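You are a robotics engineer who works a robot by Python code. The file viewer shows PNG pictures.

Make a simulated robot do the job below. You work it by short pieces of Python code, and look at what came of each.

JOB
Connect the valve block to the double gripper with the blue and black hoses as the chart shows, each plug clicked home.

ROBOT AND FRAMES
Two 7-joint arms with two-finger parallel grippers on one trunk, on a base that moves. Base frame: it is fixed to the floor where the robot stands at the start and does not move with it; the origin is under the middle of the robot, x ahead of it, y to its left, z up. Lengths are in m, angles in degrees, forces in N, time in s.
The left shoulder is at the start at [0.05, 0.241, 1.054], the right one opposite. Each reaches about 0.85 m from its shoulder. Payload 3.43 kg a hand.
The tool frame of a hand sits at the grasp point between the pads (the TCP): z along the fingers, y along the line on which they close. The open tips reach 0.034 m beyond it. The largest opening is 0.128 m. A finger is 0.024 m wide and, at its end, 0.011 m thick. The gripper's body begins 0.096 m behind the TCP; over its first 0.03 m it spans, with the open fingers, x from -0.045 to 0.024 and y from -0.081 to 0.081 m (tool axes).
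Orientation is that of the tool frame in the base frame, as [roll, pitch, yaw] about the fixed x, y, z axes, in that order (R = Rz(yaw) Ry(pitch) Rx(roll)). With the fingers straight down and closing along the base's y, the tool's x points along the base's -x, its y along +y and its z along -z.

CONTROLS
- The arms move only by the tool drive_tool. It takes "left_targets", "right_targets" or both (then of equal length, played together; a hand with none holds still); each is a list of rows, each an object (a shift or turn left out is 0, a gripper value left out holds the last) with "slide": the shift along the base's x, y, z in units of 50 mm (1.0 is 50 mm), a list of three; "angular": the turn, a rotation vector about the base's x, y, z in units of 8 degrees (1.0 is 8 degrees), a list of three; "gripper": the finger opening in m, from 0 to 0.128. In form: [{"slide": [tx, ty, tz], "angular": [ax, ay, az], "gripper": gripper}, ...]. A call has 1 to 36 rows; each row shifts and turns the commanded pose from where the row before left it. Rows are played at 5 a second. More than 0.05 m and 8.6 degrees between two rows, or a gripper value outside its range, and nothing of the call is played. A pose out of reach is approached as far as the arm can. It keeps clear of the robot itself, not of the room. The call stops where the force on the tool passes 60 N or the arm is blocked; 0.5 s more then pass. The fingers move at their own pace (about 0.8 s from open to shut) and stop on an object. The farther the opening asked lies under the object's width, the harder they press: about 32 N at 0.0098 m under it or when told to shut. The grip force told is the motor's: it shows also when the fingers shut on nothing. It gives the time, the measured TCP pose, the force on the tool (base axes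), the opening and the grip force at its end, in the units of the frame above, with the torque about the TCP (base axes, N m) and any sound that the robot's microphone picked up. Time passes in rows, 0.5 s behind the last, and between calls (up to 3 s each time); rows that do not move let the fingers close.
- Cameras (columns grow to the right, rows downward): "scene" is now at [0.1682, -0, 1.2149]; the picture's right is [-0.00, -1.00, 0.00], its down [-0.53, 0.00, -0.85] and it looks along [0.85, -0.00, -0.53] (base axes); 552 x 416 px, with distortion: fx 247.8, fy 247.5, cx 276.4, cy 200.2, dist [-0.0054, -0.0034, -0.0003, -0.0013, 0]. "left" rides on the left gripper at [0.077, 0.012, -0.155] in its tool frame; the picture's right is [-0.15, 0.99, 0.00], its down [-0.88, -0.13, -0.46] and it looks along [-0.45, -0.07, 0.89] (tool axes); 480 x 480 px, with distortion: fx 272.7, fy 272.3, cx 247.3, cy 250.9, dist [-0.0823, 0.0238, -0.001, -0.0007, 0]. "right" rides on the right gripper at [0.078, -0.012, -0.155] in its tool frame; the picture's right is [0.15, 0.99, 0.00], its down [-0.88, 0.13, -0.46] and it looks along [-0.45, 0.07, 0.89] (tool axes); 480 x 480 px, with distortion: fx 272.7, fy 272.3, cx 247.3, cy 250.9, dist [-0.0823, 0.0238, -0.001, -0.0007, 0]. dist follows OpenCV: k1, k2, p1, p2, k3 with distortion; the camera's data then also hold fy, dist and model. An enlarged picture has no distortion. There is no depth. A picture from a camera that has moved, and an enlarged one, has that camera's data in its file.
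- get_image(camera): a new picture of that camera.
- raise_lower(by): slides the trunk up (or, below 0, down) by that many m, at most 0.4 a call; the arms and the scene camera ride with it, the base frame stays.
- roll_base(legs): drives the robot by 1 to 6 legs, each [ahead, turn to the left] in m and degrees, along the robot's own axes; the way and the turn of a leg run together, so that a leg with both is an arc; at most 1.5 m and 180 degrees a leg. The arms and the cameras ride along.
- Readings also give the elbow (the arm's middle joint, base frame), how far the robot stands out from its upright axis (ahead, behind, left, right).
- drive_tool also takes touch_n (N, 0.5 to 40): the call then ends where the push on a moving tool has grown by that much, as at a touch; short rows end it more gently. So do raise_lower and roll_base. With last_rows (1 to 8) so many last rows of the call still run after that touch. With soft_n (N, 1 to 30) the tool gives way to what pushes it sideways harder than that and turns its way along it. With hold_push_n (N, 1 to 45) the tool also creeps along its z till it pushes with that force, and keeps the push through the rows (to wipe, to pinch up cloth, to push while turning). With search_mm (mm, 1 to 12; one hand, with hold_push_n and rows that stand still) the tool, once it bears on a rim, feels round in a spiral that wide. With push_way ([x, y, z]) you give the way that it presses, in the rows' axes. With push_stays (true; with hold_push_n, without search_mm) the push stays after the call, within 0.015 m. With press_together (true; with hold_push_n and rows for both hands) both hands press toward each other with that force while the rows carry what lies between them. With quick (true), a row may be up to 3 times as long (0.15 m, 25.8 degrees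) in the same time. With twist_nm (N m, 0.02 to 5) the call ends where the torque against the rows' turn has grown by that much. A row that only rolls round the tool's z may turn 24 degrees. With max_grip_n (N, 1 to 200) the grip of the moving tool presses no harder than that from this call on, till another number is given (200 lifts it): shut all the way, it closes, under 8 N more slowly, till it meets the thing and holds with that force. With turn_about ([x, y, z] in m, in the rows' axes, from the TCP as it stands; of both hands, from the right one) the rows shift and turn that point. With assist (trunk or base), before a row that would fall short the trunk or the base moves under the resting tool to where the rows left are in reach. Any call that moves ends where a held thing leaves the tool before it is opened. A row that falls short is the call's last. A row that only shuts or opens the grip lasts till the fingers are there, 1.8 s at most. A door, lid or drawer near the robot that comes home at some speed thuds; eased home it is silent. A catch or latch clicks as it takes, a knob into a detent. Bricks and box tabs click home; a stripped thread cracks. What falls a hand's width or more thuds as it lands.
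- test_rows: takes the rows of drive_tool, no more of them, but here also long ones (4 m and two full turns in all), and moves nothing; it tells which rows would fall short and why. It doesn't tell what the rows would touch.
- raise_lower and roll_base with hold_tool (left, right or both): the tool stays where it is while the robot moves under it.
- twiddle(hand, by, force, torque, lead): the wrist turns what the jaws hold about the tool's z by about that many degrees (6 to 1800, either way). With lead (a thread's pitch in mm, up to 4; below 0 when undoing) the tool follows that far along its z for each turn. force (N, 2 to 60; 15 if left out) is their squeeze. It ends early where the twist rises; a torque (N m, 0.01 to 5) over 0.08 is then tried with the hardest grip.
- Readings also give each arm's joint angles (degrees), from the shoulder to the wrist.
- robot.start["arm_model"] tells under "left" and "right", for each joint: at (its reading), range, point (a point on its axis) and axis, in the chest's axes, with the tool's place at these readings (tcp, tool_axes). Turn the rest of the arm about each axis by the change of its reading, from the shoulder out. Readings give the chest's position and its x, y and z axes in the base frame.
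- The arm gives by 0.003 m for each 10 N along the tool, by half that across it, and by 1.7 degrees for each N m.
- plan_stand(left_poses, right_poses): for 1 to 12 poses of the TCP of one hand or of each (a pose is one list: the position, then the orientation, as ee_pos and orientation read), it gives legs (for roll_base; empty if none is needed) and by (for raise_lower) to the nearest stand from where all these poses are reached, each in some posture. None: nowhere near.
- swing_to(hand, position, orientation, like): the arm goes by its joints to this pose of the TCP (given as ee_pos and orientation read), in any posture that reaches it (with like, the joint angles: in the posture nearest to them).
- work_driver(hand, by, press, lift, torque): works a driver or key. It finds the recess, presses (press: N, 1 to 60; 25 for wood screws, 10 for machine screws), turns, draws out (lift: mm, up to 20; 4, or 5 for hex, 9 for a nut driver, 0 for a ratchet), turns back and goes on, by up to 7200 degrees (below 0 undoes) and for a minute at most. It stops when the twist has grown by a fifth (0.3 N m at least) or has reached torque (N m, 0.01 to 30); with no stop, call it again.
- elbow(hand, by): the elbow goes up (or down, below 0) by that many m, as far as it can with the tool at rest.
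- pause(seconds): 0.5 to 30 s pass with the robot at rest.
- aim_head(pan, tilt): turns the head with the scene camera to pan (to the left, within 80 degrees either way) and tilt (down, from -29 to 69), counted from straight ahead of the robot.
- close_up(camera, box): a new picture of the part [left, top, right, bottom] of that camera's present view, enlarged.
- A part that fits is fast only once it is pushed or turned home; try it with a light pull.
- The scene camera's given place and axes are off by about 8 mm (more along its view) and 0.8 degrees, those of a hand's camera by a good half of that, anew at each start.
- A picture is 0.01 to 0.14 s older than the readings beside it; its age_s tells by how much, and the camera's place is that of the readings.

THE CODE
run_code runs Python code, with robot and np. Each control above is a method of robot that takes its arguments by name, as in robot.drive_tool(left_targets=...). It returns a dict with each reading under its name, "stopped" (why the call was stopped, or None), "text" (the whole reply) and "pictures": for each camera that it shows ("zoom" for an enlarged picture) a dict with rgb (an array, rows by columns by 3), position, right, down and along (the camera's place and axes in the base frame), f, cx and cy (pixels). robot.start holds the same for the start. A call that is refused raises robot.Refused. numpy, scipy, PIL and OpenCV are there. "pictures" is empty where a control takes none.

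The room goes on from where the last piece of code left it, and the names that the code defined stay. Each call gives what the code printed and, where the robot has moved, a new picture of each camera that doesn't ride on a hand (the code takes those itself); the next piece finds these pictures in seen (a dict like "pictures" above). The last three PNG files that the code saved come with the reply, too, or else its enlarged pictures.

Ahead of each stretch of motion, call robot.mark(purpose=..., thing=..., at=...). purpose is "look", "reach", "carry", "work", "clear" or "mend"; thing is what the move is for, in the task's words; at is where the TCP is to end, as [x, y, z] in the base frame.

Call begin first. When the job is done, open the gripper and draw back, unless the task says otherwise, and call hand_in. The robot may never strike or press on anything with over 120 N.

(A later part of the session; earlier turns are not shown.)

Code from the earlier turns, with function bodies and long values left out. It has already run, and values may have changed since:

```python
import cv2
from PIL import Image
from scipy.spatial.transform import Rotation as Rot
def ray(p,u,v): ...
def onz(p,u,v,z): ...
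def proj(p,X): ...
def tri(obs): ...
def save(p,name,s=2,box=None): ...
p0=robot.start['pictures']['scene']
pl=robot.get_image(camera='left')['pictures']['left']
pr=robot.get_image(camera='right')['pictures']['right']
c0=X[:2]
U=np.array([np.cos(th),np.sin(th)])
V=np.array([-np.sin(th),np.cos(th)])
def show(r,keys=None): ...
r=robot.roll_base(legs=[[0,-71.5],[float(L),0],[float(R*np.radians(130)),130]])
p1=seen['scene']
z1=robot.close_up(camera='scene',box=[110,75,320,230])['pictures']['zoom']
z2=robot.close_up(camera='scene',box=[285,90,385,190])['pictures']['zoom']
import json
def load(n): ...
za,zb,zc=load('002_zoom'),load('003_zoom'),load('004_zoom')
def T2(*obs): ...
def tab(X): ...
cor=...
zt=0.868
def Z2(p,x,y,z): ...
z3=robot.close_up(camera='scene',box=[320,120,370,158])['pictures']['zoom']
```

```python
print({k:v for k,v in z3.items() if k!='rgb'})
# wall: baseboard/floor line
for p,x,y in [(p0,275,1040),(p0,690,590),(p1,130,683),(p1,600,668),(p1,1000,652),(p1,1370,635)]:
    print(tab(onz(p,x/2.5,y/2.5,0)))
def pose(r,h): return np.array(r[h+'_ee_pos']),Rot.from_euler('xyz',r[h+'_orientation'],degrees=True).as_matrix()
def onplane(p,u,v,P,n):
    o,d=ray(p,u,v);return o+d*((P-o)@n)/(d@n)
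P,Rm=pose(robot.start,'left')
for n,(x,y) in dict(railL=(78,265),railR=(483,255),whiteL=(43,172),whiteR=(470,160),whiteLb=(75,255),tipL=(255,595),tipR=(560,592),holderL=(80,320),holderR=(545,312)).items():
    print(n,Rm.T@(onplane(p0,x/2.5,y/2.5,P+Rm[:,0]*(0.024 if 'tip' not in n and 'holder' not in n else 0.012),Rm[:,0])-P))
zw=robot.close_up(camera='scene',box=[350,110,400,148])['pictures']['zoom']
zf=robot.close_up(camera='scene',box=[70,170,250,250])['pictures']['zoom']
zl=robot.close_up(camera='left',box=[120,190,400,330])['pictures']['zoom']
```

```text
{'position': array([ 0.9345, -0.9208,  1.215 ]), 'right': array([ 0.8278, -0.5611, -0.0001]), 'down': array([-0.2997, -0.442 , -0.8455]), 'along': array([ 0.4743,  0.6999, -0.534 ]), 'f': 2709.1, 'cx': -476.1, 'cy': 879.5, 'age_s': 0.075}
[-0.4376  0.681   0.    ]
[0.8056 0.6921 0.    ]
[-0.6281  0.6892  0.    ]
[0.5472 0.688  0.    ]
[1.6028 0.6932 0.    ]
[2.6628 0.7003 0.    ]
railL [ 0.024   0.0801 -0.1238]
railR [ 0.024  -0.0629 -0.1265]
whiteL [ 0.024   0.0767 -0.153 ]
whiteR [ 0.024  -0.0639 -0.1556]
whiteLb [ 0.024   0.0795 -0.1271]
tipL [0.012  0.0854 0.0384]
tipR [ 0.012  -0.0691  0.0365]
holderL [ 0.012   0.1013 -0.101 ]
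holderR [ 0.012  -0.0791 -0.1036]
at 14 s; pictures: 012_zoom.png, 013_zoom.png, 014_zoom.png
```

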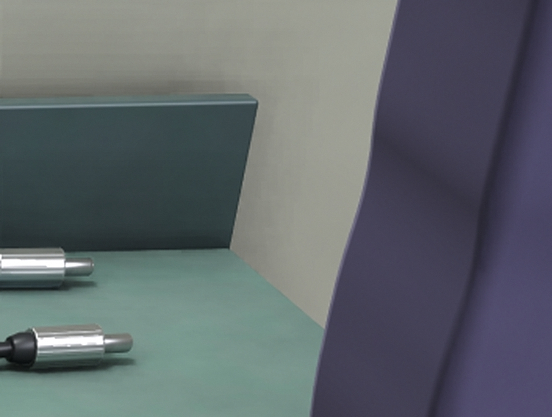

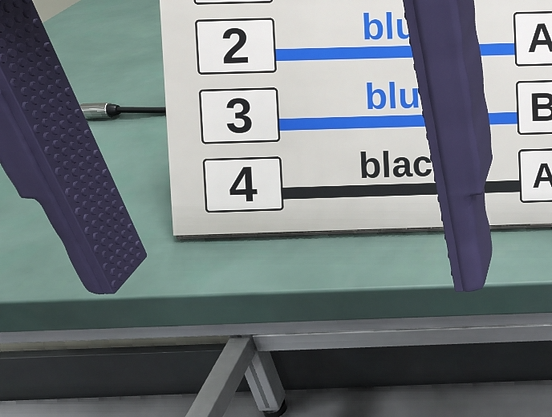

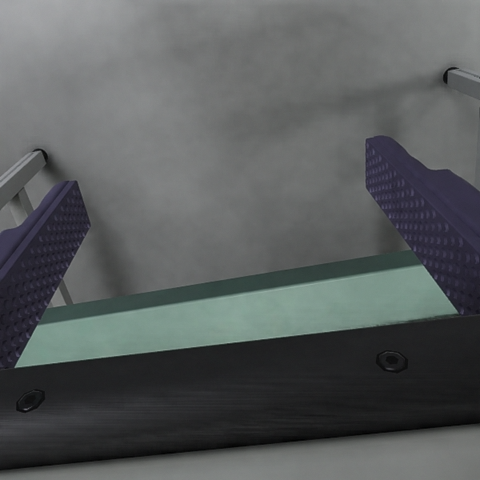

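```python
from scipy.optimize import least_squares
AM=robot.start['arm_model']
def fk(h,q):
    m=AM[h];R=np.eye(3);t=np.zeros(3);pts=[]
    for i in range(7):
        a=np.array(m['axis'][i]);a=a/np.linalg.norm(a);p=np.array(m['point'][i])
        pts.append(R@p+t)
        Ri=Rot.from_rotvec(a*np.radians(q[i]-m['at'][i])).as_matrix()
        t=R@(p-Ri@p)+t;R=R@Ri
    return R@np.array(m['tcp'])+t,R@np.array(m['tool_axes']).T,np.array(pts)
for q4 in (2,5,10,15,20,30,40):
    q=list(AM['left']['at']);q[3]=q4;_,_,pts=fk('left',q);print(q4,np.linalg.norm(pts[5]-pts[1]))
for q1 in (0,45,90,135):
    q=list(AM['left']['at']);q[0]=q1;print(fk('left',q)[2][1])
jaw=T2((z2,440,111),(zc,768,104));print('jaw',tab(jaw[0]),jaw[1])
jaw=T2((z2,566,110),(zc,790,96));print('jaw',tab(jaw[0]),jaw[1])
j=T2((z2,623,281),(zc,822,211));print('B top front right',tab(j[0]),j[1])
n3=np.array([V[0],V[1],0]);
def onv(p,x,y,v): return tab(onplane(p,x/2-.25,y/2-.25,np.array([*(c0+v*V),0]),n3))
print(onv(zc,404,451,0.378),onv(zc,588,360,0.378),onv(zc,420,378,0.385),onv(zc,676,278,0.378))
pl1=robot.get_image(camera='left')['pictures']['left'];pr1=robot.get_image(camera='right')['pictures']['right']
save(pl1,'l.png',2);save(pr1,'r.png',2)
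```

```text
2 0.6105274316152628
5 0.6110894785939246
10 0.6110957195105451
15 0.609939012132819
20 0.6076215600719456
30 0.5995242847318555
40 0.5868655702981064
[0.05   0.2412 0.    ]
[0.05   0.2412 0.    ]
[0.05   0.2412 0.    ]
[0.05   0.2412 0.    ]
jaw [0.9131 0.3922 1.057 ] [0.0021 0.0021]
jaw [0.9636 0.3973 1.0559] [0.002 0.002]
B top front right [0.9897 0.3784 0.9948] [0.0019 0.0019]
[0.4646 0.378  0.9737] [0.6554 0.378  0.9752] [0.4904 0.385  0.9971] [0.7617 0.378  0.9955]
at 14 s; pictures: l.png, r.png
```

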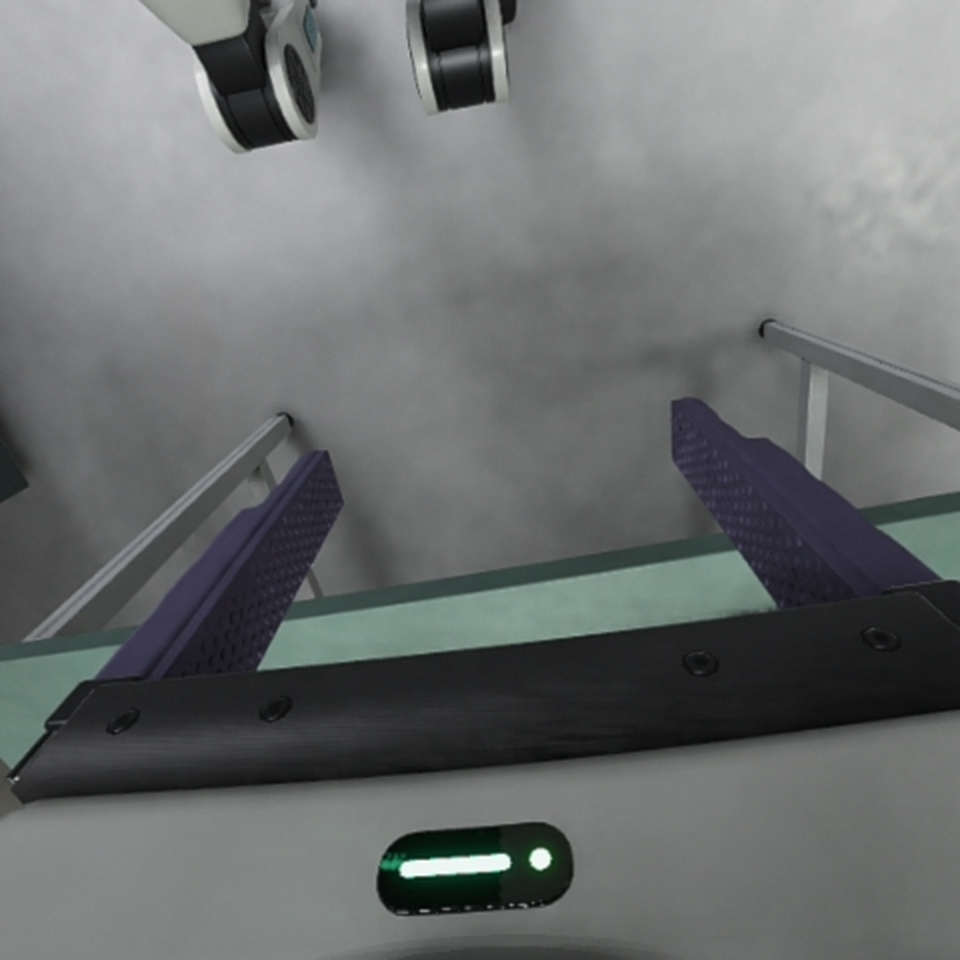

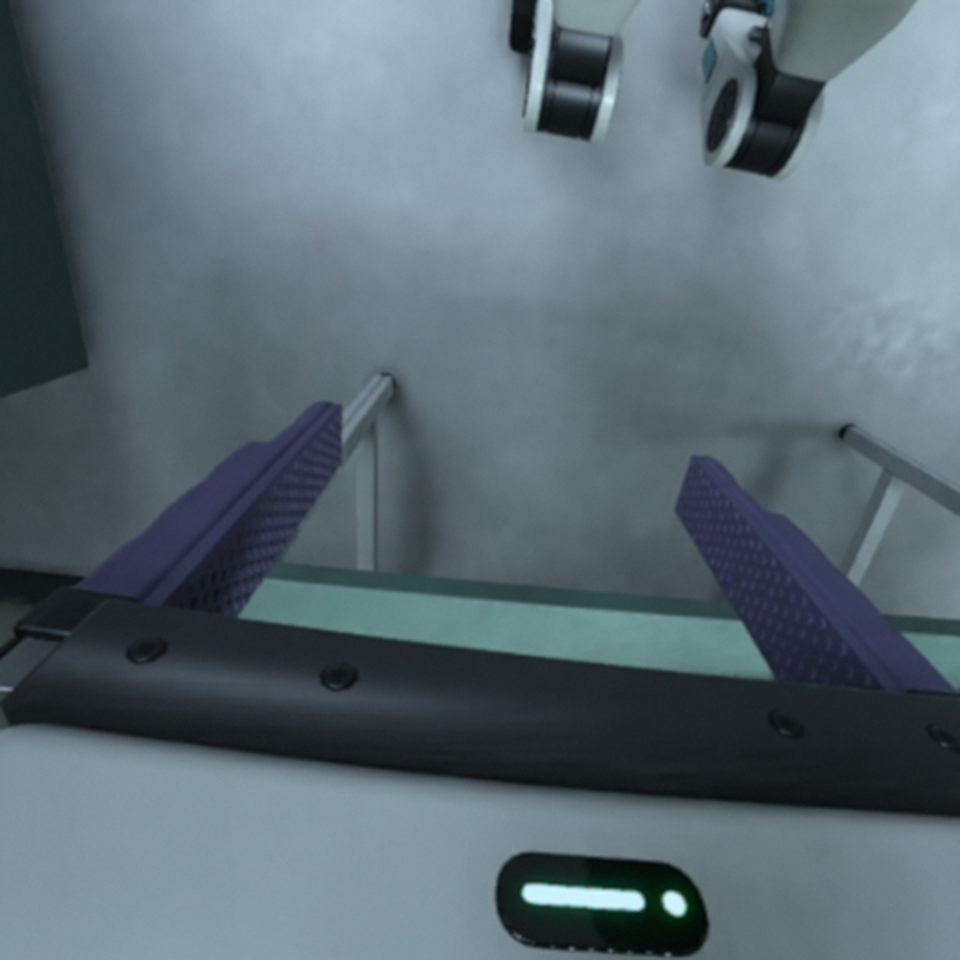

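```python
from scipy.spatial.transform import Slerp
Rt=np.array([[U[0],V[0],0],[U[1],V[1],0],[0,0,1.]]);ot=np.array([c0[0],c0[1],0])
def B(x): return ot+Rt@np.array(x,float)          # table -> base
def Tb(X): return Rt.T@(np.array(X,float)-ot)      # base -> table
def Rtool(az,tilt=0,roll=0):
    """table-frame tool orientation: tool x (hose side) at azimuth az; tilt>0: top leans to the nose side; roll about the plug axis"""
    x=np.array([np.cos(np.radians(az)),np.sin(np.radians(az)),0]);z=np.array([0,0,-1.]);y=np.cross(z,x)
    R0=np.stack([x,y,z],1)
    return R0@Rot.from_euler('x',roll,degrees=True).as_matrix()@Rot.from_euler('y',tilt,degrees=True).as_matrix()
print(Rtool(0,10,0)[:,2],Rtool(0,0,10)[:,2])
def mkrows(P0,R0,wps,step=0.035,astep=7.5,grip=None,ease=True):
    """wps: list of (P,R) in base frame; corners are rounded a little"""
    Ps=[P0]+[w[0] for w in wps];Rs=[R0]+[w[1] for w in wps]
    d=[max(np.linalg.norm(Ps[i+1]-Ps[i])/step,np.degrees(Rot.from_matrix(Rs[i+1]@Rs[i].T).magnitude())/astep,1e-6) for i in range(len(wps))]
    s=np.concatenate([[0],np.cumsum(d)]);tot=s[-1]
    n=int(np.ceil(tot))+(1 if ease and tot>2 else 0);n=max(n,1)
    w=np.ones(n)
    if ease and tot>2: w[0]=w[-1]=0.5
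    t=np.concatenate([[0],np.cumsum(w)])/w.sum()*tot;t[-1]=tot
    PP=np.stack([np.interp(t,s,np.array(Ps)[:,k]) for k in range(3)],1)
    RR=Slerp(s,Rot.from_matrix(np.array(Rs)))(np.clip(t,0,tot))
    rows=[]
    for i in range(n):
        row=dict(slide=[float(x) for x in (PP[i+1]-PP[i])/0.05],angular=[float(x) for x in np.degrees((RR[i+1]*RR[i].inv()).as_rotvec())/8])
        if grip is not None: row['gripper']=float(grip)
        rows.append(row)
    return rows
rr=r
P,Rm=pose(rr,'left')
hd=np.radians(rr['robot x, y, heading'][2]);Rr=Rot.from_euler('z',hd).as_matrix();orr=np.array([*rr['robot x, y, heading'][:2],0])
Pt=orr+Rr@np.array([0.26,0.50,1.05])
Rmid=Rot.from_euler('z',75,degrees=True).as_matrix()@Rm;Rend=Rot.from_euler('z',150,degrees=True).as_matrix()@Rm
Pm=orr+Rr@np.array([0.40,0.34,1.05])
rows=mkrows(P,Rm,[(Pm,Rmid),(Pt,Rend)])
t=robot.test_rows(left_targets=rows);print(len(rows),t)
print('cabinet',Tb(onz(pr1,44,182,0.0)),Tb(onz(p1,527,356,0)),Tb(onz(p0,410,192,0)),Tb(onz(p0,541,224,0)))
print(T2((pr1,88,365),(p1,1317*.8,888*.8)),Tb(T2((pr1,88,365),(p1,1317*.8,888*.8))[0]))
```

```text
[ 0.1736  0.     -0.9848] [ 0.      0.1736 -0.9848]
21 {'stopped': None, 'text': 'left hand would fall short: row 16, 17, 18, 19, 20, 21 (row 16: joint 1, 6 at its end (1 is at the shoulder); short by 0.007 m and 2.0 degrees; another posture of the arm reaches the last pose; with assist the robot looks for a place from which the rows are in reach)', 'left hand would fall short': 'row 16, 17, 18, 19, 20, 21 (row 16: joint 1, 6 at its end (1 is at the shoulder); short by 0.007 m and 2.0 degrees; another posture of the arm reaches the last pose; with assist the robot looks for a place from which the rows are in reach)', 'pictures': {}}
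cabinet [1.8353 0.0739 0.    ] [1.9192 0.0756 0.    ] [ 2.0402 -0.0786  0.    ] [ 2.0425 -1.0583  0.    ]
(array([ 1.933 , -1.0432,  0.271 ]), array([0.0181, 0.0181])) [ 1.645  -0.0203  0.271 ]
at 14 s; pictures: scene
```

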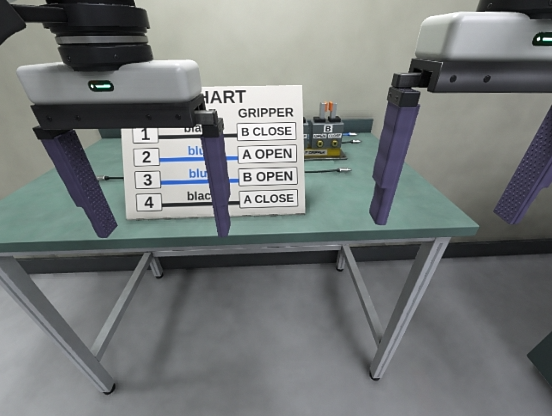

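```python
def _fkfast(h):
    m=AM[h];A=np.array(m['axis'],float);A/=np.linalg.norm(A,axis=1)[:,None];Pn=np.array(m['point'],float);at=np.radians(m['at'])
    tcp=np.array(m['tcp']);TA=np.array(m['tool_axes']).T
    Ks=[np.array([[0,-a[2],a[1]],[a[2],0,-a[0]],[-a[1],a[0],0]]) for a in A];K2=[K@K for K in Ks]
    def f(q):
        R=np.eye(3);t=np.zeros(3);pts=np.zeros((7,3));ax=np.zeros((7,3))
        for i in range(7):
            pts[i]=R@Pn[i]+t;ax[i]=R@A[i];d=q[i]-at[i]
            Ri=np.eye(3)+np.sin(d)*Ks[i]+(1-np.cos(d))*K2[i]
            t=R@(Pn[i]-Ri@Pn[i])+t;R=R@Ri
        return R@tcp+t,R@TA,pts,ax
    return f
FK={h:_fkfast(h) for h in('left','right')}
def rv(R): return cv2.Rodrigues(R)[0][:,0]
def swivel(pts):
    S,E,W=pts[1],pts[3],pts[5];n=(W-S)/np.linalg.norm(W-S);e=(E-S)-((E-S)@n)*n
    up=np.array([0,0,1.])-n[2]*n;up/=np.linalg.norm(up);lf=np.cross(up,n)
    return np.arctan2(e@up,e@lf)
def ik(h,Pc,Rc,q0,sw=None,it=60):
    """chest-frame IK; sw = elbow elevation about the shoulder-wrist line (0 = level outward, + up)"""
    q=np.radians(np.array(q0,float));f=FK[h]
    def swv(pts):
        s=swivel(pts)
        return s if h=='left' else np.arctan2(np.sin(s),-np.cos(s))
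    for _ in range(it):
        P,R,pts,ax=f(q);e=np.r_[Pc-P,0.3*rv(Rc@R.T)]
        J=np.r_[np.cross(ax,P-pts).T,0.3*ax.T]
        if sw is not None:
            s0=swv(pts);g=np.zeros(7)
            for k in range(4):
                qq=q.copy();qq[k]+=1e-5;g[k]=(swv(f(qq)[2])-s0)/1e-5
            e=np.r_[e,0.1*(np.radians(sw)-s0)];J=np.r_[J,0.1*g[None]]
        if np.linalg.norm(e)<2e-4:break
        dq=J.T@np.linalg.solve(J@J.T+1e-4*np.eye(len(e)),e);mx=np.abs(dq).max()
        q+=dq*min(1,0.3/mx);q[3]=max(q[3],np.radians(9))
    return np.degrees(q),np.linalg.norm(e),pts
def margin(h,q):
    rg=np.array(AM[h]['range']);return np.minimum(q-rg[:,0],rg[:,1]-q)
chartpts=np.array([[u,0.047+(0.202-0.047)*s,0.868+(1.138-0.868)*s] for u in np.linspace(0.39,0.822,45) for s in (0.6,0.7,0.8,0.9,1.0)])
def segd(a,b,X):
    t=np.clip((X-a)@(b-a)/((b-a)@(b-a)),0,1);return np.linalg.norm(X-a-t[:,None]*(b-a),axis=1).min()
def evalpose(h,stand,plug,Rtab,sws=(0,20,40,60),verbose=True):
    u,v,hd,zc_=stand;Rz=Rot.from_euler('z',hd,degrees=True).as_matrix();o=np.array([u,v,zc_])
    Pt=np.array(plug)-0.028*Rtab[:,2];Pc=Rz.T@(Pt-o);Rc=Rz.T@Rtab;q=AM[h]['at'];out=[]
    for sw in sws:
        q1,e,pts=ik(h,Pc,Rc,q,sw);pw=pts@Rz.T+o
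        q1[6]=(q1[6]+180)%360-180
        cl=min(segd(pw[1],pw[3],chartpts),segd(pw[3],pw[5],chartpts));m=margin(h,q1)
        if verbose:print('   sw',sw,'err %.3f'%e,np.round(q1),'minmargin %.0f j%d'%(m.min(),m.argmin()+1),'chart %.3f'%cl,'elbow',np.round(pw[3],2),'d %.3f'%np.linalg.norm(pts[5]-pts[1]))
        if e<1e-3:q=q1
    return out
print('start swivel',np.degrees(swivel(FK['left'](np.radians(AM['left']['at']))[2])))
for st in [(0.40,-0.23,30,1.22),(0.42,-0.21,45,1.22)]:
    print(st)
    for n,pg,R_ in [('blueF',(0.352,0.635,0.876),Rtool(0,8,14)),('blueN',(0.244,0.573,0.876),Rtool(0,8,0)),('blkR',(0.339,0.464,0.876),Rtool(0,8,0)),('blkF',(0.215,0.26,0.876),Rtool(0,8,0)),('p4',(0.63,0.346,0.932),Rtool(270,8,0)),('p1',(0.485,0.346,0.932),Rtool(270,8,0))]:
        print(' ',n);evalpose('left',st,pg,R_,sws=(-20,0,20,40))
```

```text
start swivel -5.432946458390158
(0.4, -0.23, 30, 1.22)
  blueF
   sw -20 err 0.000 [ 202.  107. -188.   47.   71.  -74.  110.] minmargin -41 j3 chart 0.135 elbow [0.22 0.29 1.14] d 0.575
   sw 0 err 0.000 [ 215.  100. -219.   47.   88.  -66.  112.] minmargin -72 j3 chart 0.144 elbow [0.22 0.29 1.17] d 0.575
   sw 20 err 0.000 [ 265.   98. -287.   47.  107.  -58.  111.] minmargin -140 j3 chart 0.149 elbow [0.22 0.3  1.21] d 0.575
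   sw 40 err 0.000 [ 298.  103. -338.   47.  128.  -51.  106.] minmargin -191 j3 chart 0.150 elbow [0.24 0.3  1.24] d 0.575
  blueN
   sw -20 err 0.000 [ 178.  104. -161.   40.   76.  -88.   98.] minmargin -14 j3 chart 0.157 elbow [0.19 0.27 1.15] d 0.587
   sw 0 err 0.000 [ 169.   98. -172.   40.   95.  -81.   98.] minmargin -25 j3 chart 0.164 elbow [0.18 0.28 1.18] d 0.586
   sw 20 err 0.000 [ 176.   91. -198.   40.  114.  -74.   96.] minmargin -51 j3 chart 0.167 elbow [0.18 0.28 1.21] d 0.586
   sw 40 err 0.000 [ 145.   84. -185.   40.  134.  -69.   92.] minmargin -38 j3 chart 0.167 elbow [0.2  0.29 1.23] d 0.586
  blkR
   sw -20 err 0.000 [ 145.  116. -134.   88.   75.  -91.  130.] minmargin 13 j3 chart 0.186 elbow [0.13 0.22 1.11] d 0.468
   sw 0 err 0.000 [ 115.  108. -121.   88.   89.  -77.  132.] minmargin 26 j3 chart 0.195 elbow [0.12 0.23 1.18] d 0.468
   sw 20 err 0.000 [ 65. 104. -88.  88. 104. -64. 130.] minmargin 42 j7 chart 0.199 elbow [0.13 0.24 1.24] d 0.468
   sw 40 err 0.000 [ 18. 108. -56.  88. 122. -51. 124.] minmargin 39 j2 chart 0.199 elbow [0.16 0.26 1.3 ] d 0.468
  blkF
   sw -20 err 0.000 [ 117.  158. -106.  128.   74.  -97.  122.] minmargin -11 j2 chart 0.220 elbow [ 0.04 -0.    1.09] d 0.305
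   sw 0 err 0.000 [  98.  153. -108.  128.   82.  -79.  126.] minmargin -6 j2 chart 0.220 elbow [0.02 0.01 1.18] d 0.305
   sw 20 err 0.000 [  79.  147. -107.  128.   90.  -61.  127.] minmargin -0 j2 chart 0.220 elbow [0.02 0.04 1.26] d 0.305
   sw 40 err 0.000 [  58.  142. -105.  128.  100.  -43.  125.] minmargin 5 j2 chart 0.220 elbow [0.05 0.08 1.34] d 0.305
  p4
   sw -20 err 0.000 [  62.   56.  -52.   81.   81. -102.   80.] minmargin 13 j6 chart 0.061 elbow [0.34 0.3  1.14] d 0.489
   sw 0 err 0.000 [ 85.  61. -88.  81.  96. -89.  80.] minmargin 26 j6 chart 0.093 elbow [0.34 0.31 1.21] d 0.488
   sw 20 err 0.000 [ 109.   57. -124.   81.  111.  -76.   77.] minmargin 23 j3 chart 0.124 elbow [0.35 0.31 1.27] d 0.489
   sw 40 err 0.000 [ 123.   48. -151.   81.  129.  -65.   70.] minmargin -4 j3 chart 0.150 elbow [0.38 0.29 1.32] d 0.489
  p1
   sw -20 err 0.000 [  12.   72.   -3.  103.   82. -106.   75.] minmargin 9 j6 chart 0.137 elbow [0.21 0.28 1.13] d 0.413
   sw 0 err 0.000 [ 50.  86. -53. 103.  95. -90.  75.] minmargin 25 j6 chart 0.155 elbow [0.2  0.29 1.21] d 0.413
   sw 20 err 0.000 [ 157.   76. -173.  103.  108.  -74.   72.] minmargin -26 j3 chart 0.170 elbow [0.21 0.29 1.28] d 0.413
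   sw 40 err 0.000 [ 158.   61. -186.  103.  123.  -60.   65.] minmargin -39 j3 chart 0.181 elbow [0.25 0.28 1.35] d 0.413
(0.42, -0.21, 45, 1.22)
  blueF
   sw -20 err 0.000 [ 60.  58. -48.  42.  70. -73. 112.] minmargin 40 j4 chart 0.154 elbow [0.21 0.29 1.14] d 0.584
   sw 0 err 0.000 [ 72.  62. -77.  42.  88. -66. 113.] minmargin 40 j4 chart 0.162 elbow [0.21 0.29 1.17] d 0.584
   sw 20 err 0.000 [  87.   61. -109.   42.  108.  -59.  112.] minmargin 38 j3 chart 0.166 elbow [0.22 0.3  1.2 ] d 0.584
   sw 40 err 0.000 [  99.   57. -138.   42.  129.  -52.  108.] minmargin 9 j3 chart 0.165 elbow [0.23 0.3  1.23] d 0.584
  blueN
   sw -20 err 0.000 [ 52.  67. -38.  39.  76. -88. 101.] minmargin 27 j6 chart 0.182 elbow [0.17 0.28 1.15] d 0.588
   sw 0 err 0.000 [ 66.  71. -70.  39.  95. -81. 101.] minmargin 34 j6 chart 0.189 elbow [0.16 0.28 1.18] d 0.588
   sw 20 err 0.000 [  86.   71. -108.   39.  114.  -74.   99.] minmargin 37 j4 chart 0.191 elbow [0.17 0.28 1.21] d 0.588
   sw 40 err 0.000 [ 101.   67. -141.   39.  134.  -69.   95.] minmargin 6 j3 chart 0.189 elbow [0.18 0.29 1.23] d 0.588
  blkR
   sw -20 err 0.000 [ 13.  69.  -6.  85.  74. -91. 133.] minmargin 24 j6 chart 0.210 elbow [0.11 0.23 1.11] d 0.476
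   sw 0 err 0.000 [ 33.  81. -40.  85.  89. -77. 135.] minmargin 37 j7 chart 0.218 elbow [0.1  0.24 1.18] d 0.476
   sw 20 err 0.000 [ 124.   80. -145.   85.  104.  -63.  133.] minmargin 2 j3 chart 0.221 elbow [0.11 0.25 1.24] d 0.476
   sw 40 err 0.000 [ 140.   68. -176.   85.  122.  -51.  127.] minmargin -29 j3 chart 0.219 elbow [0.15 0.26 1.3 ] d 0.476
  blkF
   sw -20 err 0.000 [ 123.  139. -120.  130.   73.  -96.  130.] minmargin 8 j2 chart 0.220 elbow [0.   0.02 1.09] d 0.297
   sw 0 err 0.000 [ 101.  131. -113.  130.   81.  -78.  134.] minmargin 14 j4 chart 0.220 elbow [-0.02  0.04  1.18] d 0.297
   sw 20 err 0.000 [  74.  126. -100.  130.   88.  -60.  136.] minmargin 14 j4 chart 0.220 elbow [-0.01  0.07  1.26] d 0.296
   sw 40 err 0.000 [ 43. 125. -85. 130.  97. -41. 135.] minmargin 14 j4 chart 0.219 elbow [0.02 0.1  1.34] d 0.296
  p4
   sw -20 err 0.000 [  73.   36.  -65.   71.   80. -101.   77.] minmargin 14 j6 chart 0.068 elbow [0.35 0.29 1.15] d 0.519
   sw 0 err 0.000 [ 87.  38. -90.  71.  96. -89.  78.] minmargin 26 j6 chart 0.098 elbow [0.34 0.3  1.21] d 0.519
   sw 20 err 0.000 [ 101.   36. -115.   71.  113.  -78.   75.] minmargin 32 j3 chart 0.126 elbow [0.35 0.3  1.26] d 0.519
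   sw 40 err 0.000 [ 112.   29. -137.   71.  131.  -68.   68.] minmargin 10 j3 chart 0.150 elbow [0.37 0.28 1.31] d 0.519
  p1
   sw -20 err 0.000 [  55.   59.  -48.   96.   82. -105.   76.] minmargin 10 j6 chart 0.140 elbow [0.21 0.28 1.13] d 0.436
   sw 0 err 0.000 [ 84.  65. -87.  96.  95. -90.  76.] minmargin 25 j6 chart 0.157 elbow [0.2  0.29 1.21] d 0.436
   sw 20 err 0.000 [ 115.   60. -128.   96.  109.  -75.   73.] minmargin 19 j3 chart 0.171 elbow [0.21 0.29 1.28] d 0.436
   sw 40 err 0.000 [ 131.   49. -155.   96.  125.  -61.   66.] minmargin -8 j3 chart 0.180 elbow [0.25 0.28 1.34] d 0.436
at 14 s; pictures: none, as the robot has not moved
```

```python
P,Rm=pose(rr,'left')
Pt=orr+Rr@np.array([0.40,0.42,1.04])
Rend=Rot.from_euler('z',135,degrees=True).as_matrix()@Rm
rows=mkrows(P,Rm,[(Pt,Rend)],grip=0.04)
t=robot.test_rows(left_targets=rows);print(len(rows),t['text'])
if 'short' not in t['text'] or 'no row' in t['text'].lower():
    robot.mark(purpose='reach',thing='black hose, left plug',at=[float(Pt[0]),float(Pt[1]),1.21])
    rr=robot.raise_lower(by=0.17);show(rr,['stopped','ee_pos','chest','trunk','stands'])
    rr=robot.drive_tool(left_targets=rows);show(rr)
    pl2=robot.get_image(camera='left')['pictures']['left'];save(pl2,'l.png',2)
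```

```text
19 every row is in reach
stopped None
left_ee_pos [0.9629, -0.6366, 1.214]
right_ee_pos [1.2119, -0.8239, 1.2426]
trunk travel left (down, up) [-0.395, 0.006]
stands out [0.464, 0.28, 0.451, 0.479]
chest position [0.84, -1.0599, 1.2224]
stopped None
time 20.7
left_ee_pos [0.7165, -0.4927, 1.2121]
left_orientation [-180.0, -0.2, 10.8]
left_contact_force [0.0, 0.1, 0.5]
left_moment [-0.03, -0.01, -0.01]
left_finger_gap 0.0401
left_grip_force 0.1
left_joint angles [142.4, 66.7, -115.8, 91.9, 110.7, -112.1, 159.6]
left_elbow [0.4885, -0.6497, 1.3283]
right_ee_pos [1.2118, -0.8239, 1.2429]
right_orientation [180.0, -0.1, -124.1]
right_contact_force [-0.3, 0.1, -0.8]
right_moment [0.0, -0.04, 0.03]
right_finger_gap 0.128
right_grip_force 0.0
right_joint angles [116.7, 37.0, -77.4, 94.7, -64.0, 115.3, -113.9]
right_elbow [1.3403, -1.0632, 1.3407]
left joints allow a turn about the tool's z of [330.0, -10.0]
trunk travel left (down, up) [-0.395, 0.006]
robot x, y, heading [0.8408, -1.0594, 56.0]
stands out [0.467, 0.28, 0.583, 0.48]
chest position [0.8402, -1.0597, 1.2232]
head pan, tilt [0.0, 32.3]
at 21 s; pictures: scene, l.png
```

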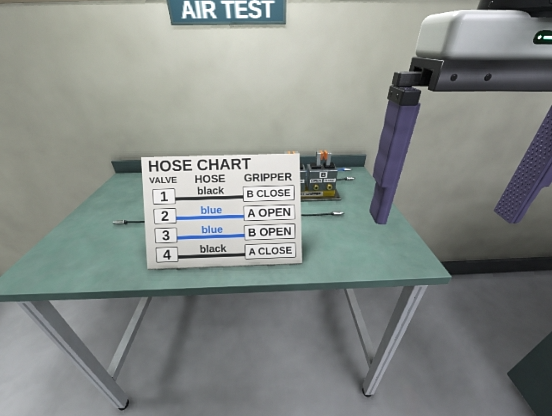

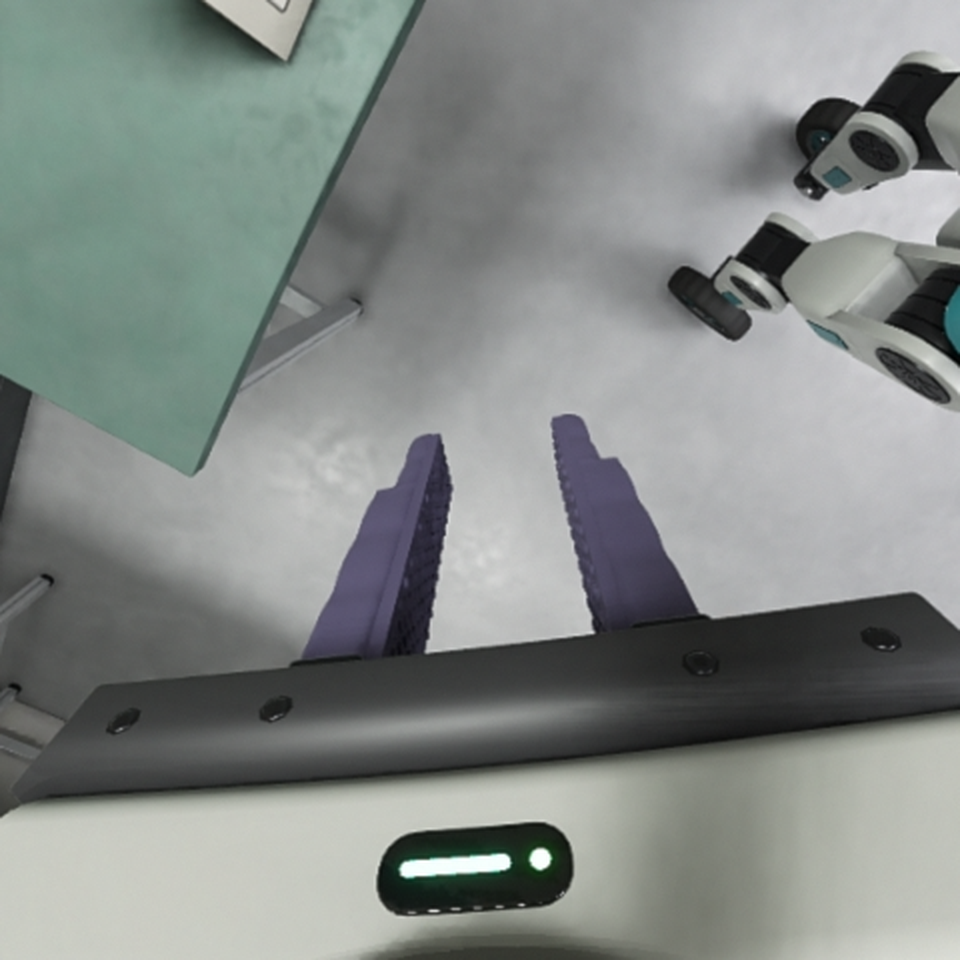

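```python
p2=seen['scene']
def rob(X,r=None):
    r=r or rr;x,y,h=r['robot x, y, heading'];return Rot.from_euler('z',h,degrees=True).as_matrix().T@(X-np.array([x,y,0]))
for n,(x,y) in dict(hip=(912,374),hiptop=(958,410),thighfront=(850,233),thighedge=(830,350),knee=(750,291),wheel=(708,305),teal=(945,320)).items():
    print(n,[rob(Z2(pl2,x,y,z)).round(3).tolist() for z in ((0.1,0.2) if n=='wheel' else (0.45,0.55,0.65,0.75,0.85,0.95))])
X,res=T2((pl2,192,476),(p0,364*2,253*2));print('corner',Tb(X),res)
X,res=T2((pl2,288,61),(z1,87,767),(p2,147.5*2,269*2));print('chartFL',Tb(X),res)
zz=robot.close_up(camera='left',box=[330,90,480,240])['pictures']['zoom']
z4=robot.close_up(camera='scene',box=[280,135,380,225])['pictures']['zoom']
z5=robot.close_up(camera='scene',box=[95,140,195,235])['pictures']['zoom']
save(zz,'a.png',2);save(z4,'b.png',2);save(z5,'c.png',2)
```

```text
hip [[-0.273, 0.096, 0.45], [-0.195, 0.125, 0.55], [-0.117, 0.154, 0.65], [-0.038, 0.182, 0.75], [0.04, 0.211, 0.85], [0.118, 0.24, 0.95]]
hiptop [[-0.402, 0.081, 0.45], [-0.31, 0.111, 0.55], [-0.218, 0.142, 0.65], [-0.125, 0.172, 0.75], [-0.033, 0.202, 0.85], [0.059, 0.233, 0.95]]
thighfront [[0.001, 0.024, 0.45], [0.049, 0.06, 0.55], [0.098, 0.097, 0.65], [0.146, 0.133, 0.75], [0.195, 0.17, 0.85], [0.243, 0.207, 0.95]]
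thighedge [[-0.119, 0.162, 0.45], [-0.058, 0.184, 0.55], [0.004, 0.205, 0.65], [0.065, 0.227, 0.75], [0.127, 0.248, 0.85], [0.188, 0.27, 0.95]]
knee [[0.064, 0.183, 0.45], [0.105, 0.202, 0.55], [0.147, 0.221, 0.65], [0.188, 0.241, 0.75], [0.23, 0.26, 0.85], [0.272, 0.279, 0.95]]
wheel [[-0.028, 0.196, 0.1], [0.009, 0.209, 0.2]]
teal [[-0.241, 0.005, 0.45], [-0.166, 0.043, 0.55], [-0.091, 0.082, 0.65], [-0.016, 0.121, 0.75], [0.058, 0.159, 0.85], [0.133, 0.198, 0.95]]
corner [ 0.0091 -0.0089  0.8501] [0.0027 0.0027]
chartFL [0.3946 0.055  0.8604] [0.0008 0.0016 0.0017]
at 21 s; pictures: a.png, b.png, c.png
```

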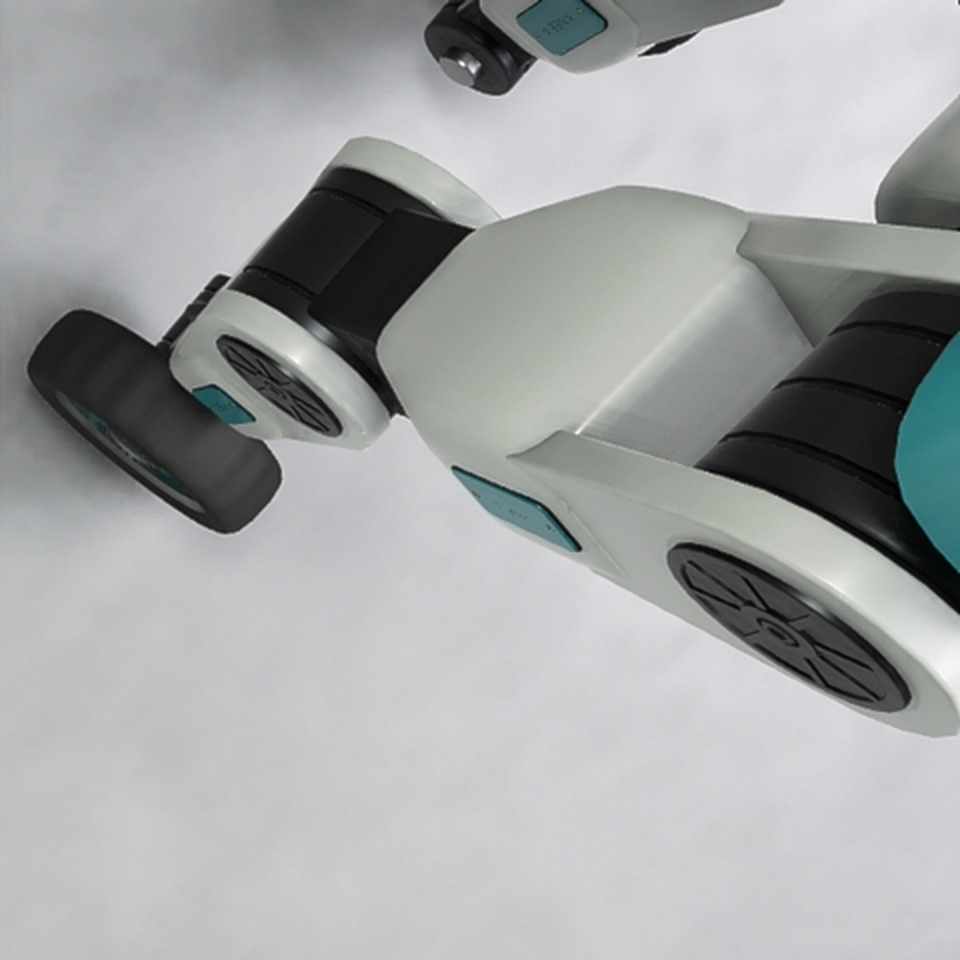

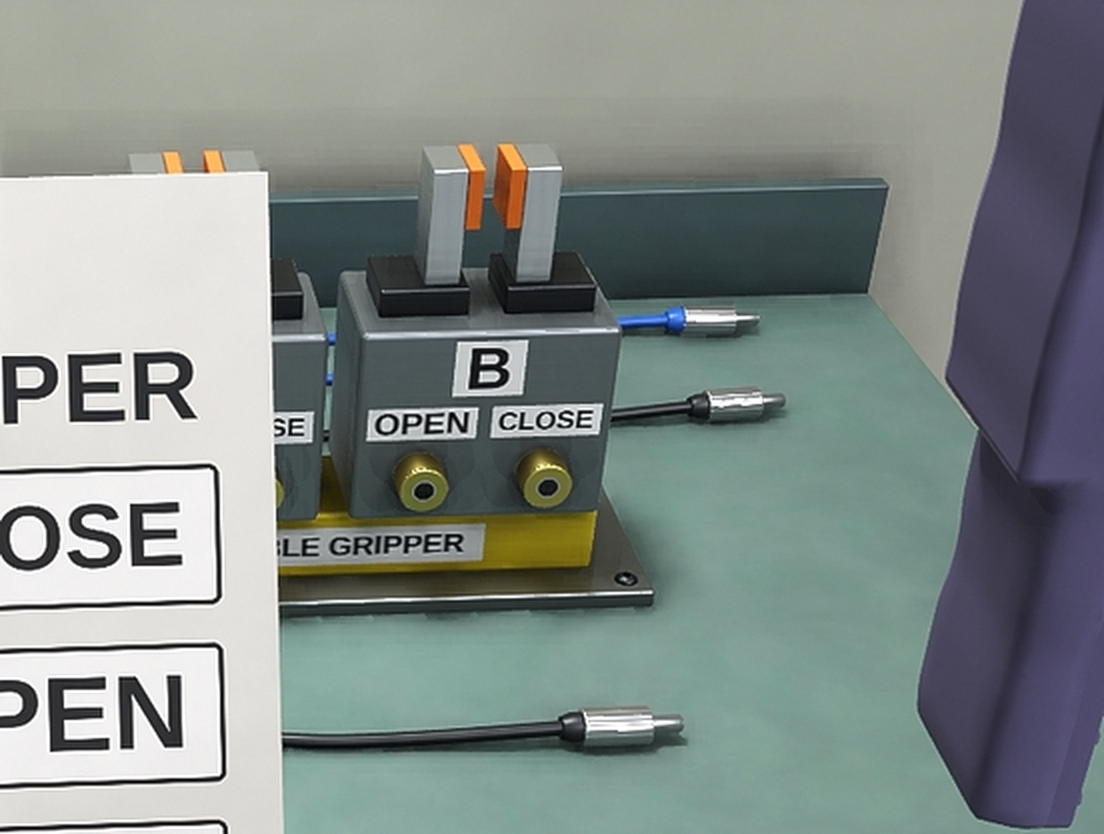

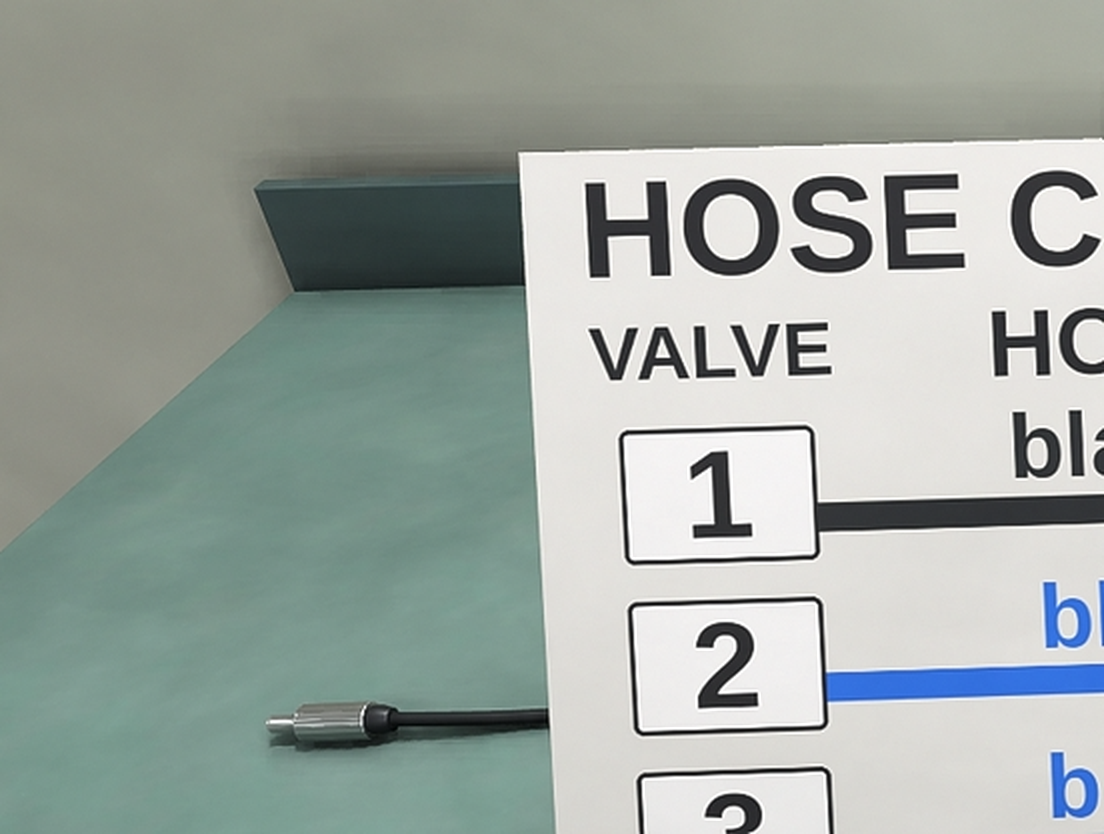

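```python
def window(h,stand,plug,Rtab,sws=range(-50,61,10)):
    u,v,hd,zc_=stand;Rz=Rot.from_euler('z',hd,degrees=True).as_matrix();o=np.array([u,v,zc_])
    Pt=np.array(plug)-0.028*Rtab[:,2];Pc=Rz.T@(Pt-o);Rc=Rz.T@Rtab;ok=[];d=None
    S=np.array(AM[h]['point'][1]);d=np.linalg.norm(Pc-0.236*Rc[:,2]-S)
    if d>0.608: return 'd %.3f too far'%d
    for sw in sws:
        q0=[90+sw,45,-90-sw,70,90,-90,60] if h=='left' else [90+sw,45,-90-sw,70,-90,90,-110]
        q1,e,pts=ik(h,Pc,Rc,q0,sw);q1[6]=(q1[6]+180)%360-180
        if e<1e-3 and margin(h,q1).min()>4 and q1[1]<86: ok.append((sw,int(q1[1]),int(q1[6])))
    return 'd %.3f '%d+str(ok)
tg=[('blueF',(0.352,0.635,0.876),Rtool(0,5,8)),('blueN',(0.244,0.573,0.876),Rtool(0,5,0)),('blkR',(0.339,0.464,0.876),Rtool(0,5,0)),('blkF',(0.225,0.255,0.876),Rtool(0,5,0)),
('p4',(0.63,0.346,0.932),Rtool(270,5,30)),('p3',(0.58,0.346,0.932),Rtool(270,5,20)),('p2',(0.533,0.346,0.932),Rtool(270,5,10)),('p1',(0.485,0.346,0.932),Rtool(270,5,0))]
print(Rtool(270,5,30)[:,2])
for st in [(-0.19,0.06,-15,1.22),(-0.17,0.06,-5,1.22),(-0.215,0.1,-25,1.22)]:
    print(st)
    for n,pg,R_ in tg: print('  ',n,window('left',st,pg,R_))
```

```text
[ 0.4981 -0.0872 -0.8627]
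(-0.19, 0.06, -15, 1.22)
   blueF d 0.524 [(-50, 54, 163), (-40, 59, 167)]
   blueN d 0.427 []
   blkR d 0.443 [(-40, 53, -167), (-30, 60, -163), (-20, 68, -160), (-10, 75, -157), (0, 82, -155), (10, 85, -155)]
   blkF d 0.294 [(-30, 54, -118), (-20, 62, -114), (-10, 69, -110), (0, 72, -106), (10, 71, -103), (20, 66, -101)]
   p4 d 0.588 [(-50, 34, 92), (-40, 37, 94), (-30, 39, 97), (-20, 41, 98), (-10, 42, 99), (0, 43, 100), (10, 42, 100), (20, 41, 99), (30, 40, 97), (40, 38, 94)]
   p3 d 0.578 [(-50, 36, 95), (-40, 39, 98), (-30, 42, 100), (-20, 44, 102), (-10, 45, 103), (0, 46, 103), (10, 45, 103), (20, 44, 102), (30, 42, 100), (40, 40, 97)]
   p2 d 0.574 [(-50, 36, 97), (-40, 40, 99), (-30, 42, 101), (-20, 45, 103), (-10, 46, 104), (0, 47, 104), (10, 46, 104), (20, 45, 102), (30, 43, 101), (40, 40, 98)]
   p1 d 0.572 [(-50, 37, 98), (-40, 40, 101), (-30, 43, 103), (-20, 45, 104), (-10, 47, 105), (0, 47, 105), (10, 47, 105), (20, 46, 103), (30, 44, 101), (40, 41, 99)]
(-0.17, 0.06, -5, 1.22)
   blueF d 0.531 [(-50, 49, 164)]
   blueN d 0.431 []
   blkR d 0.455 [(-40, 49, -166), (-30, 56, -162), (-20, 62, -158), (-10, 67, -156), (0, 70, -154), (10, 70, -153), (20, 67, -153)]
   blkF d 0.315 [(-30, 47, -118), (-20, 53, -113), (-10, 57, -109), (0, 58, -106), (10, 56, -103), (20, 52, -101), (30, 46, -100)]
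   p4 d 0.605 [(-50, 19, 88), (-40, 20, 90), (-30, 21, 91), (-20, 22, 92), (-10, 23, 92), (0, 23, 92), (10, 23, 92), (20, 22, 91), (30, 22, 90), (40, 20, 88), (50, 19, 86)]
   p3 d 0.595 [(-50, 22, 93), (-40, 24, 95), (-30, 26, 96), (-20, 27, 97), (-10, 28, 98), (0, 28, 98), (10, 28, 98), (20, 27, 97), (30, 26, 96), (40, 24, 94)]
   p2 d 0.592 [(-50, 23, 94), (-40, 25, 97), (-30, 27, 98), (-20, 28, 99), (-10, 29, 100), (0, 30, 100), (10, 29, 100), (20, 28, 99), (30, 27, 97), (40, 25, 95)]
   p1 d 0.589 [(-50, 23, 96), (-40, 26, 98), (-30, 28, 100), (-20, 29, 101), (-10, 30, 102), (0, 30, 102), (10, 30, 101), (20, 29, 100), (30, 28, 98), (40, 26, 96)]
(-0.215, 0.1, -25, 1.22)
   blueF d 0.505 [(-50, 53, 165)]
   blueN d 0.407 []
   blkR d 0.426 [(-40, 53, -164), (-30, 59, -159), (-20, 66, -156), (-10, 73, -153)]
   blkF d 0.285 [(-30, 56, -114), (-20, 64, -109), (-10, 72, -105), (0, 78, -101), (10, 78, -98)]
   p4 d 0.574 [(-50, 43, 97), (-40, 46, 100), (-30, 50, 102), (-20, 52, 104), (-10, 54, 106), (0, 55, 107), (10, 55, 107), (20, 54, 107), (30, 52, 105), (40, 49, 102)]
   p3 d 0.564 [(-50, 44, 99), (-40, 48, 102), (-30, 52, 105), (-20, 55, 107), (-10, 57, 108), (0, 58, 109), (10, 57, 109), (20, 56, 108), (30, 53, 106)]
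   p2 d 0.560 [(-50, 45, 101), (-40, 49, 104), (-30, 53, 106), (-20, 56, 108), (-10, 58, 109), (0, 59, 109), (10, 58, 109), (20, 57, 108), (30, 54, 106)]
   p1 d 0.558 [(-50, 45, 103), (-40, 49, 106), (-30, 53, 108), (-20, 56, 109), (-10, 58, 110), (0, 59, 110), (10, 59, 110), (20, 57, 108), (30, 54, 106)]
at 21 s; pictures: none, as the robot has not moved
```

```python
tg=[('blueF',(0.352,0.635,0.876),Rtool(180,10,-8)),('blueN',(0.244,0.573,0.876),Rtool(180,10,0)),('blkR',(0.339,0.464,0.876),Rtool(180,10,0)),('blkF',(0.225,0.255,0.876),Rtool(180,10,0)),
('p4',(0.63,0.346,0.932),Rtool(90,10,-30)),('p3',(0.58,0.346,0.932),Rtool(90,10,-20)),('p2',(0.533,0.346,0.932),Rtool(90,10,-12)),('p1',(0.485,0.346,0.932),Rtool(90,10,-5))]
print(Rtool(90,10,-30)[:,2],Rtool(180,10,-8)[:,2])
for st in [(-0.19,0.06,-15,1.22),(-0.18,0.06,-10,1.22)]:
    print(st)
    for n,pg,R_ in tg: print('  ',n,window('left',st,pg,R_))
```

```text
[ 0.4924  0.1736 -0.8529] [-0.1736  0.1371 -0.9752]
(-0.19, 0.06, -15, 1.22)
   blueF d 0.580 [(-50, 54, -21), (-40, 58, -17), (-30, 61, -14), (-20, 64, -12), (-10, 67, -10), (0, 69, -9), (10, 69, -9), (20, 69, -9), (30, 67, -9), (40, 64, -11)]
   blueN d 0.479 [(-20, 68, 1), (-10, 74, 3)]
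   blkR d 0.506 [(-30, 59, 12), (-20, 64, 14), (-10, 69, 16), (0, 72, 17), (10, 73, 17), (20, 70, 16), (30, 66, 14)]
   blkF d 0.361 [(-20, 58, 60), (-10, 64, 62), (0, 66, 62), (10, 65, 62), (20, 61, 62)]
   p4 d 0.583 [(-50, 28, -74), (-40, 31, -71), (-30, 34, -67), (-20, 36, -65), (-10, 37, -62), (0, 37, -60), (10, 37, -59), (20, 36, -58), (30, 34, -58), (40, 32, -58)]
   p3 d 0.572 [(-50, 30, -75), (-40, 33, -72), (-30, 36, -68), (-20, 38, -66), (-10, 40, -63), (0, 40, -61), (10, 40, -60), (20, 39, -60), (30, 37, -60), (40, 34, -61)]
   p2 d 0.560 [(-50, 32, -75), (-40, 36, -71), (-30, 39, -68), (-20, 41, -65), (-10, 43, -63), (0, 44, -61), (10, 43, -60), (20, 42, -60), (30, 39, -60), (40, 36, -62)]
   p1 d 0.543 [(-50, 34, -74), (-40, 38, -70), (-30, 42, -66), (-20, 45, -63), (-10, 46, -61), (0, 47, -59), (10, 47, -58), (20, 45, -58), (30, 42, -59), (40, 39, -61)]
(-0.18, 0.06, -10, 1.22)
   blueF d 0.583 [(-50, 49, -20), (-40, 53, -17), (-30, 56, -14), (-20, 59, -12), (-10, 61, -10), (0, 62, -9), (10, 62, -8), (20, 61, -9), (30, 60, -9), (40, 57, -10)]
   blueN d 0.481 [(-20, 69, 3), (-10, 75, 5), (0, 82, 6)]
   blkR d 0.512 [(-30, 54, 12), (-20, 59, 15), (-10, 63, 16), (0, 65, 17), (10, 65, 17), (20, 63, 16), (30, 60, 14)]
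   blkF d 0.371 [(-20, 53, 60), (-10, 57, 62), (0, 59, 63), (10, 58, 62), (20, 54, 62), (30, 49, 60)]
   p4 d 0.592 [(-50, 21, -74), (-40, 24, -71), (-30, 26, -69), (-20, 27, -66), (-10, 28, -64), (0, 28, -63), (10, 28, -62), (20, 27, -61), (30, 26, -61), (40, 24, -62), (50, 22, -63)]
   p3 d 0.582 [(-50, 23, -76), (-40, 26, -72), (-30, 29, -69), (-20, 30, -67), (-10, 31, -65), (0, 32, -63), (10, 32, -62), (20, 31, -62), (30, 29, -62), (40, 27, -63)]
   p2 d 0.569 [(-50, 25, -75), (-40, 29, -72), (-30, 31, -69), (-20, 34, -66), (-10, 35, -64), (0, 35, -62), (10, 35, -61), (20, 34, -61), (30, 32, -62), (40, 29, -63)]
   p1 d 0.552 [(-50, 27, -74), (-40, 31, -70), (-30, 35, -67), (-20, 37, -64), (-10, 39, -61), (0, 39, -60), (10, 39, -59), (20, 37, -59), (30, 35, -60), (40, 32, -62)]
at 21 s; pictures: none, as the robot has not moved
```

```python
P,Rm=pose(rr,'left')
Pt=orr+Rr@np.array([0.44,0.22,1.21])
Rend=Rot.from_euler('z',-123,degrees=True).as_matrix()@Rm
rows=mkrows(P,Rm,[(Pt,Rend)],astep=8.4,grip=0.04)
t=robot.test_rows(left_targets=rows);print(len(rows),t['text'])
def rtab(r=None):
    x,y,h=(r or rr)['robot x, y, heading'];q=Tb([x,y,0]);return np.array([q[0],q[1],(h+31.5+180)%360-180])
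s0=rtab();hf=-12;Rarc=0.16
goal=np.array([-0.185,0.07])-0.10*np.array([np.cos(np.radians(hf)),np.sin(np.radians(hf))])
def f(x):
    h,L=x;a=np.radians(h);b=np.radians(hf)
    return s0[:2]+L*np.array([np.cos(a),np.sin(a)])+Rarc*np.array([np.sin(a)-np.sin(b),np.cos(b)-np.cos(a)])-goal
h,L=least_squares(f,[160,1.1]).x;print(s0,h,L)
legs=[[0,float(h-s0[2])],[float(L),0],[float(Rarc*np.radians(h-hf)),float(hf-h)]];print(legs)
if t['text'].startswith('every'):
    robot.mark(purpose='reach',thing='black hose, left plug',at=[float(x) for x in B([0.19,0.21,1.21])])
    rr=robot.drive_tool(left_targets=rows);show(rr,['stopped','left_','stands'])
    rr=robot.roll_base(legs=legs);show(rr);print(rtab())
```

```text
16 every row is in reach
[ 0.7222 -0.6047 87.5   ] 160.42484724086444 1.1588813006104728
[[0, 72.92484724086444], [1.1588813006104728, 0], [0.48150100745621516, -172.42484724086444]]
stopped None
left_ee_pos [0.9045, -0.5716, 1.2082]
left_orientation [179.9, 0.0, -112.0]
left_contact_force [0.8, 0.3, -0.1]
left_moment [-0.01, 0.0, 0.02]
left_finger_gap 0.0401
left_grip_force 0.0
left_joint angles [126.6, 42.5, -100.0, 93.1, 117.7, -103.6, 63.6]
left_elbow [0.6185, -0.6109, 1.3688]
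stands out [0.488, 0.28, 0.503, 0.48]
stopped None
time 40.8
left_ee_pos [0.8071, -0.0938, 1.2081]
left_orientation [179.8, -0.2, 147.9]
left_contact_force [-0.5, -0.1, 0.0]
left_moment [-0.01, -0.02, 0.0]
left_finger_gap 0.0401
left_grip_force 0.0
left_joint angles [126.4, 42.5, -99.8, 92.9, 117.7, -103.8, 63.7]
left_elbow [0.8173, 0.1945, 1.3649]
right_ee_pos [0.5057, -0.3521, 1.2442]
right_orientation [179.9, 0.0, 135.7]
right_contact_force [0.4, 0.2, -0.5]
right_moment [0.0, -0.02, 0.01]
right_finger_gap 0.128
right_grip_force 0.2
right_joint angles [116.5, 37.1, -77.4, 95.1, -64.1, 115.1, -113.8]
right_elbow [0.2497, -0.4356, 1.3437]
trunk travel left (down, up) [-0.396, 0.005]
robot x, y, heading [0.3419, 0.0556, -44.4]
stands out [0.489, 0.28, 0.503, 0.48]
chest position [0.3379, 0.055, 1.2246]
head pan, tilt [0.0, 32.3]
cut short leg 3
[ -0.2858   0.0853 -12.9   ]
at 41 s; pictures: scene
```

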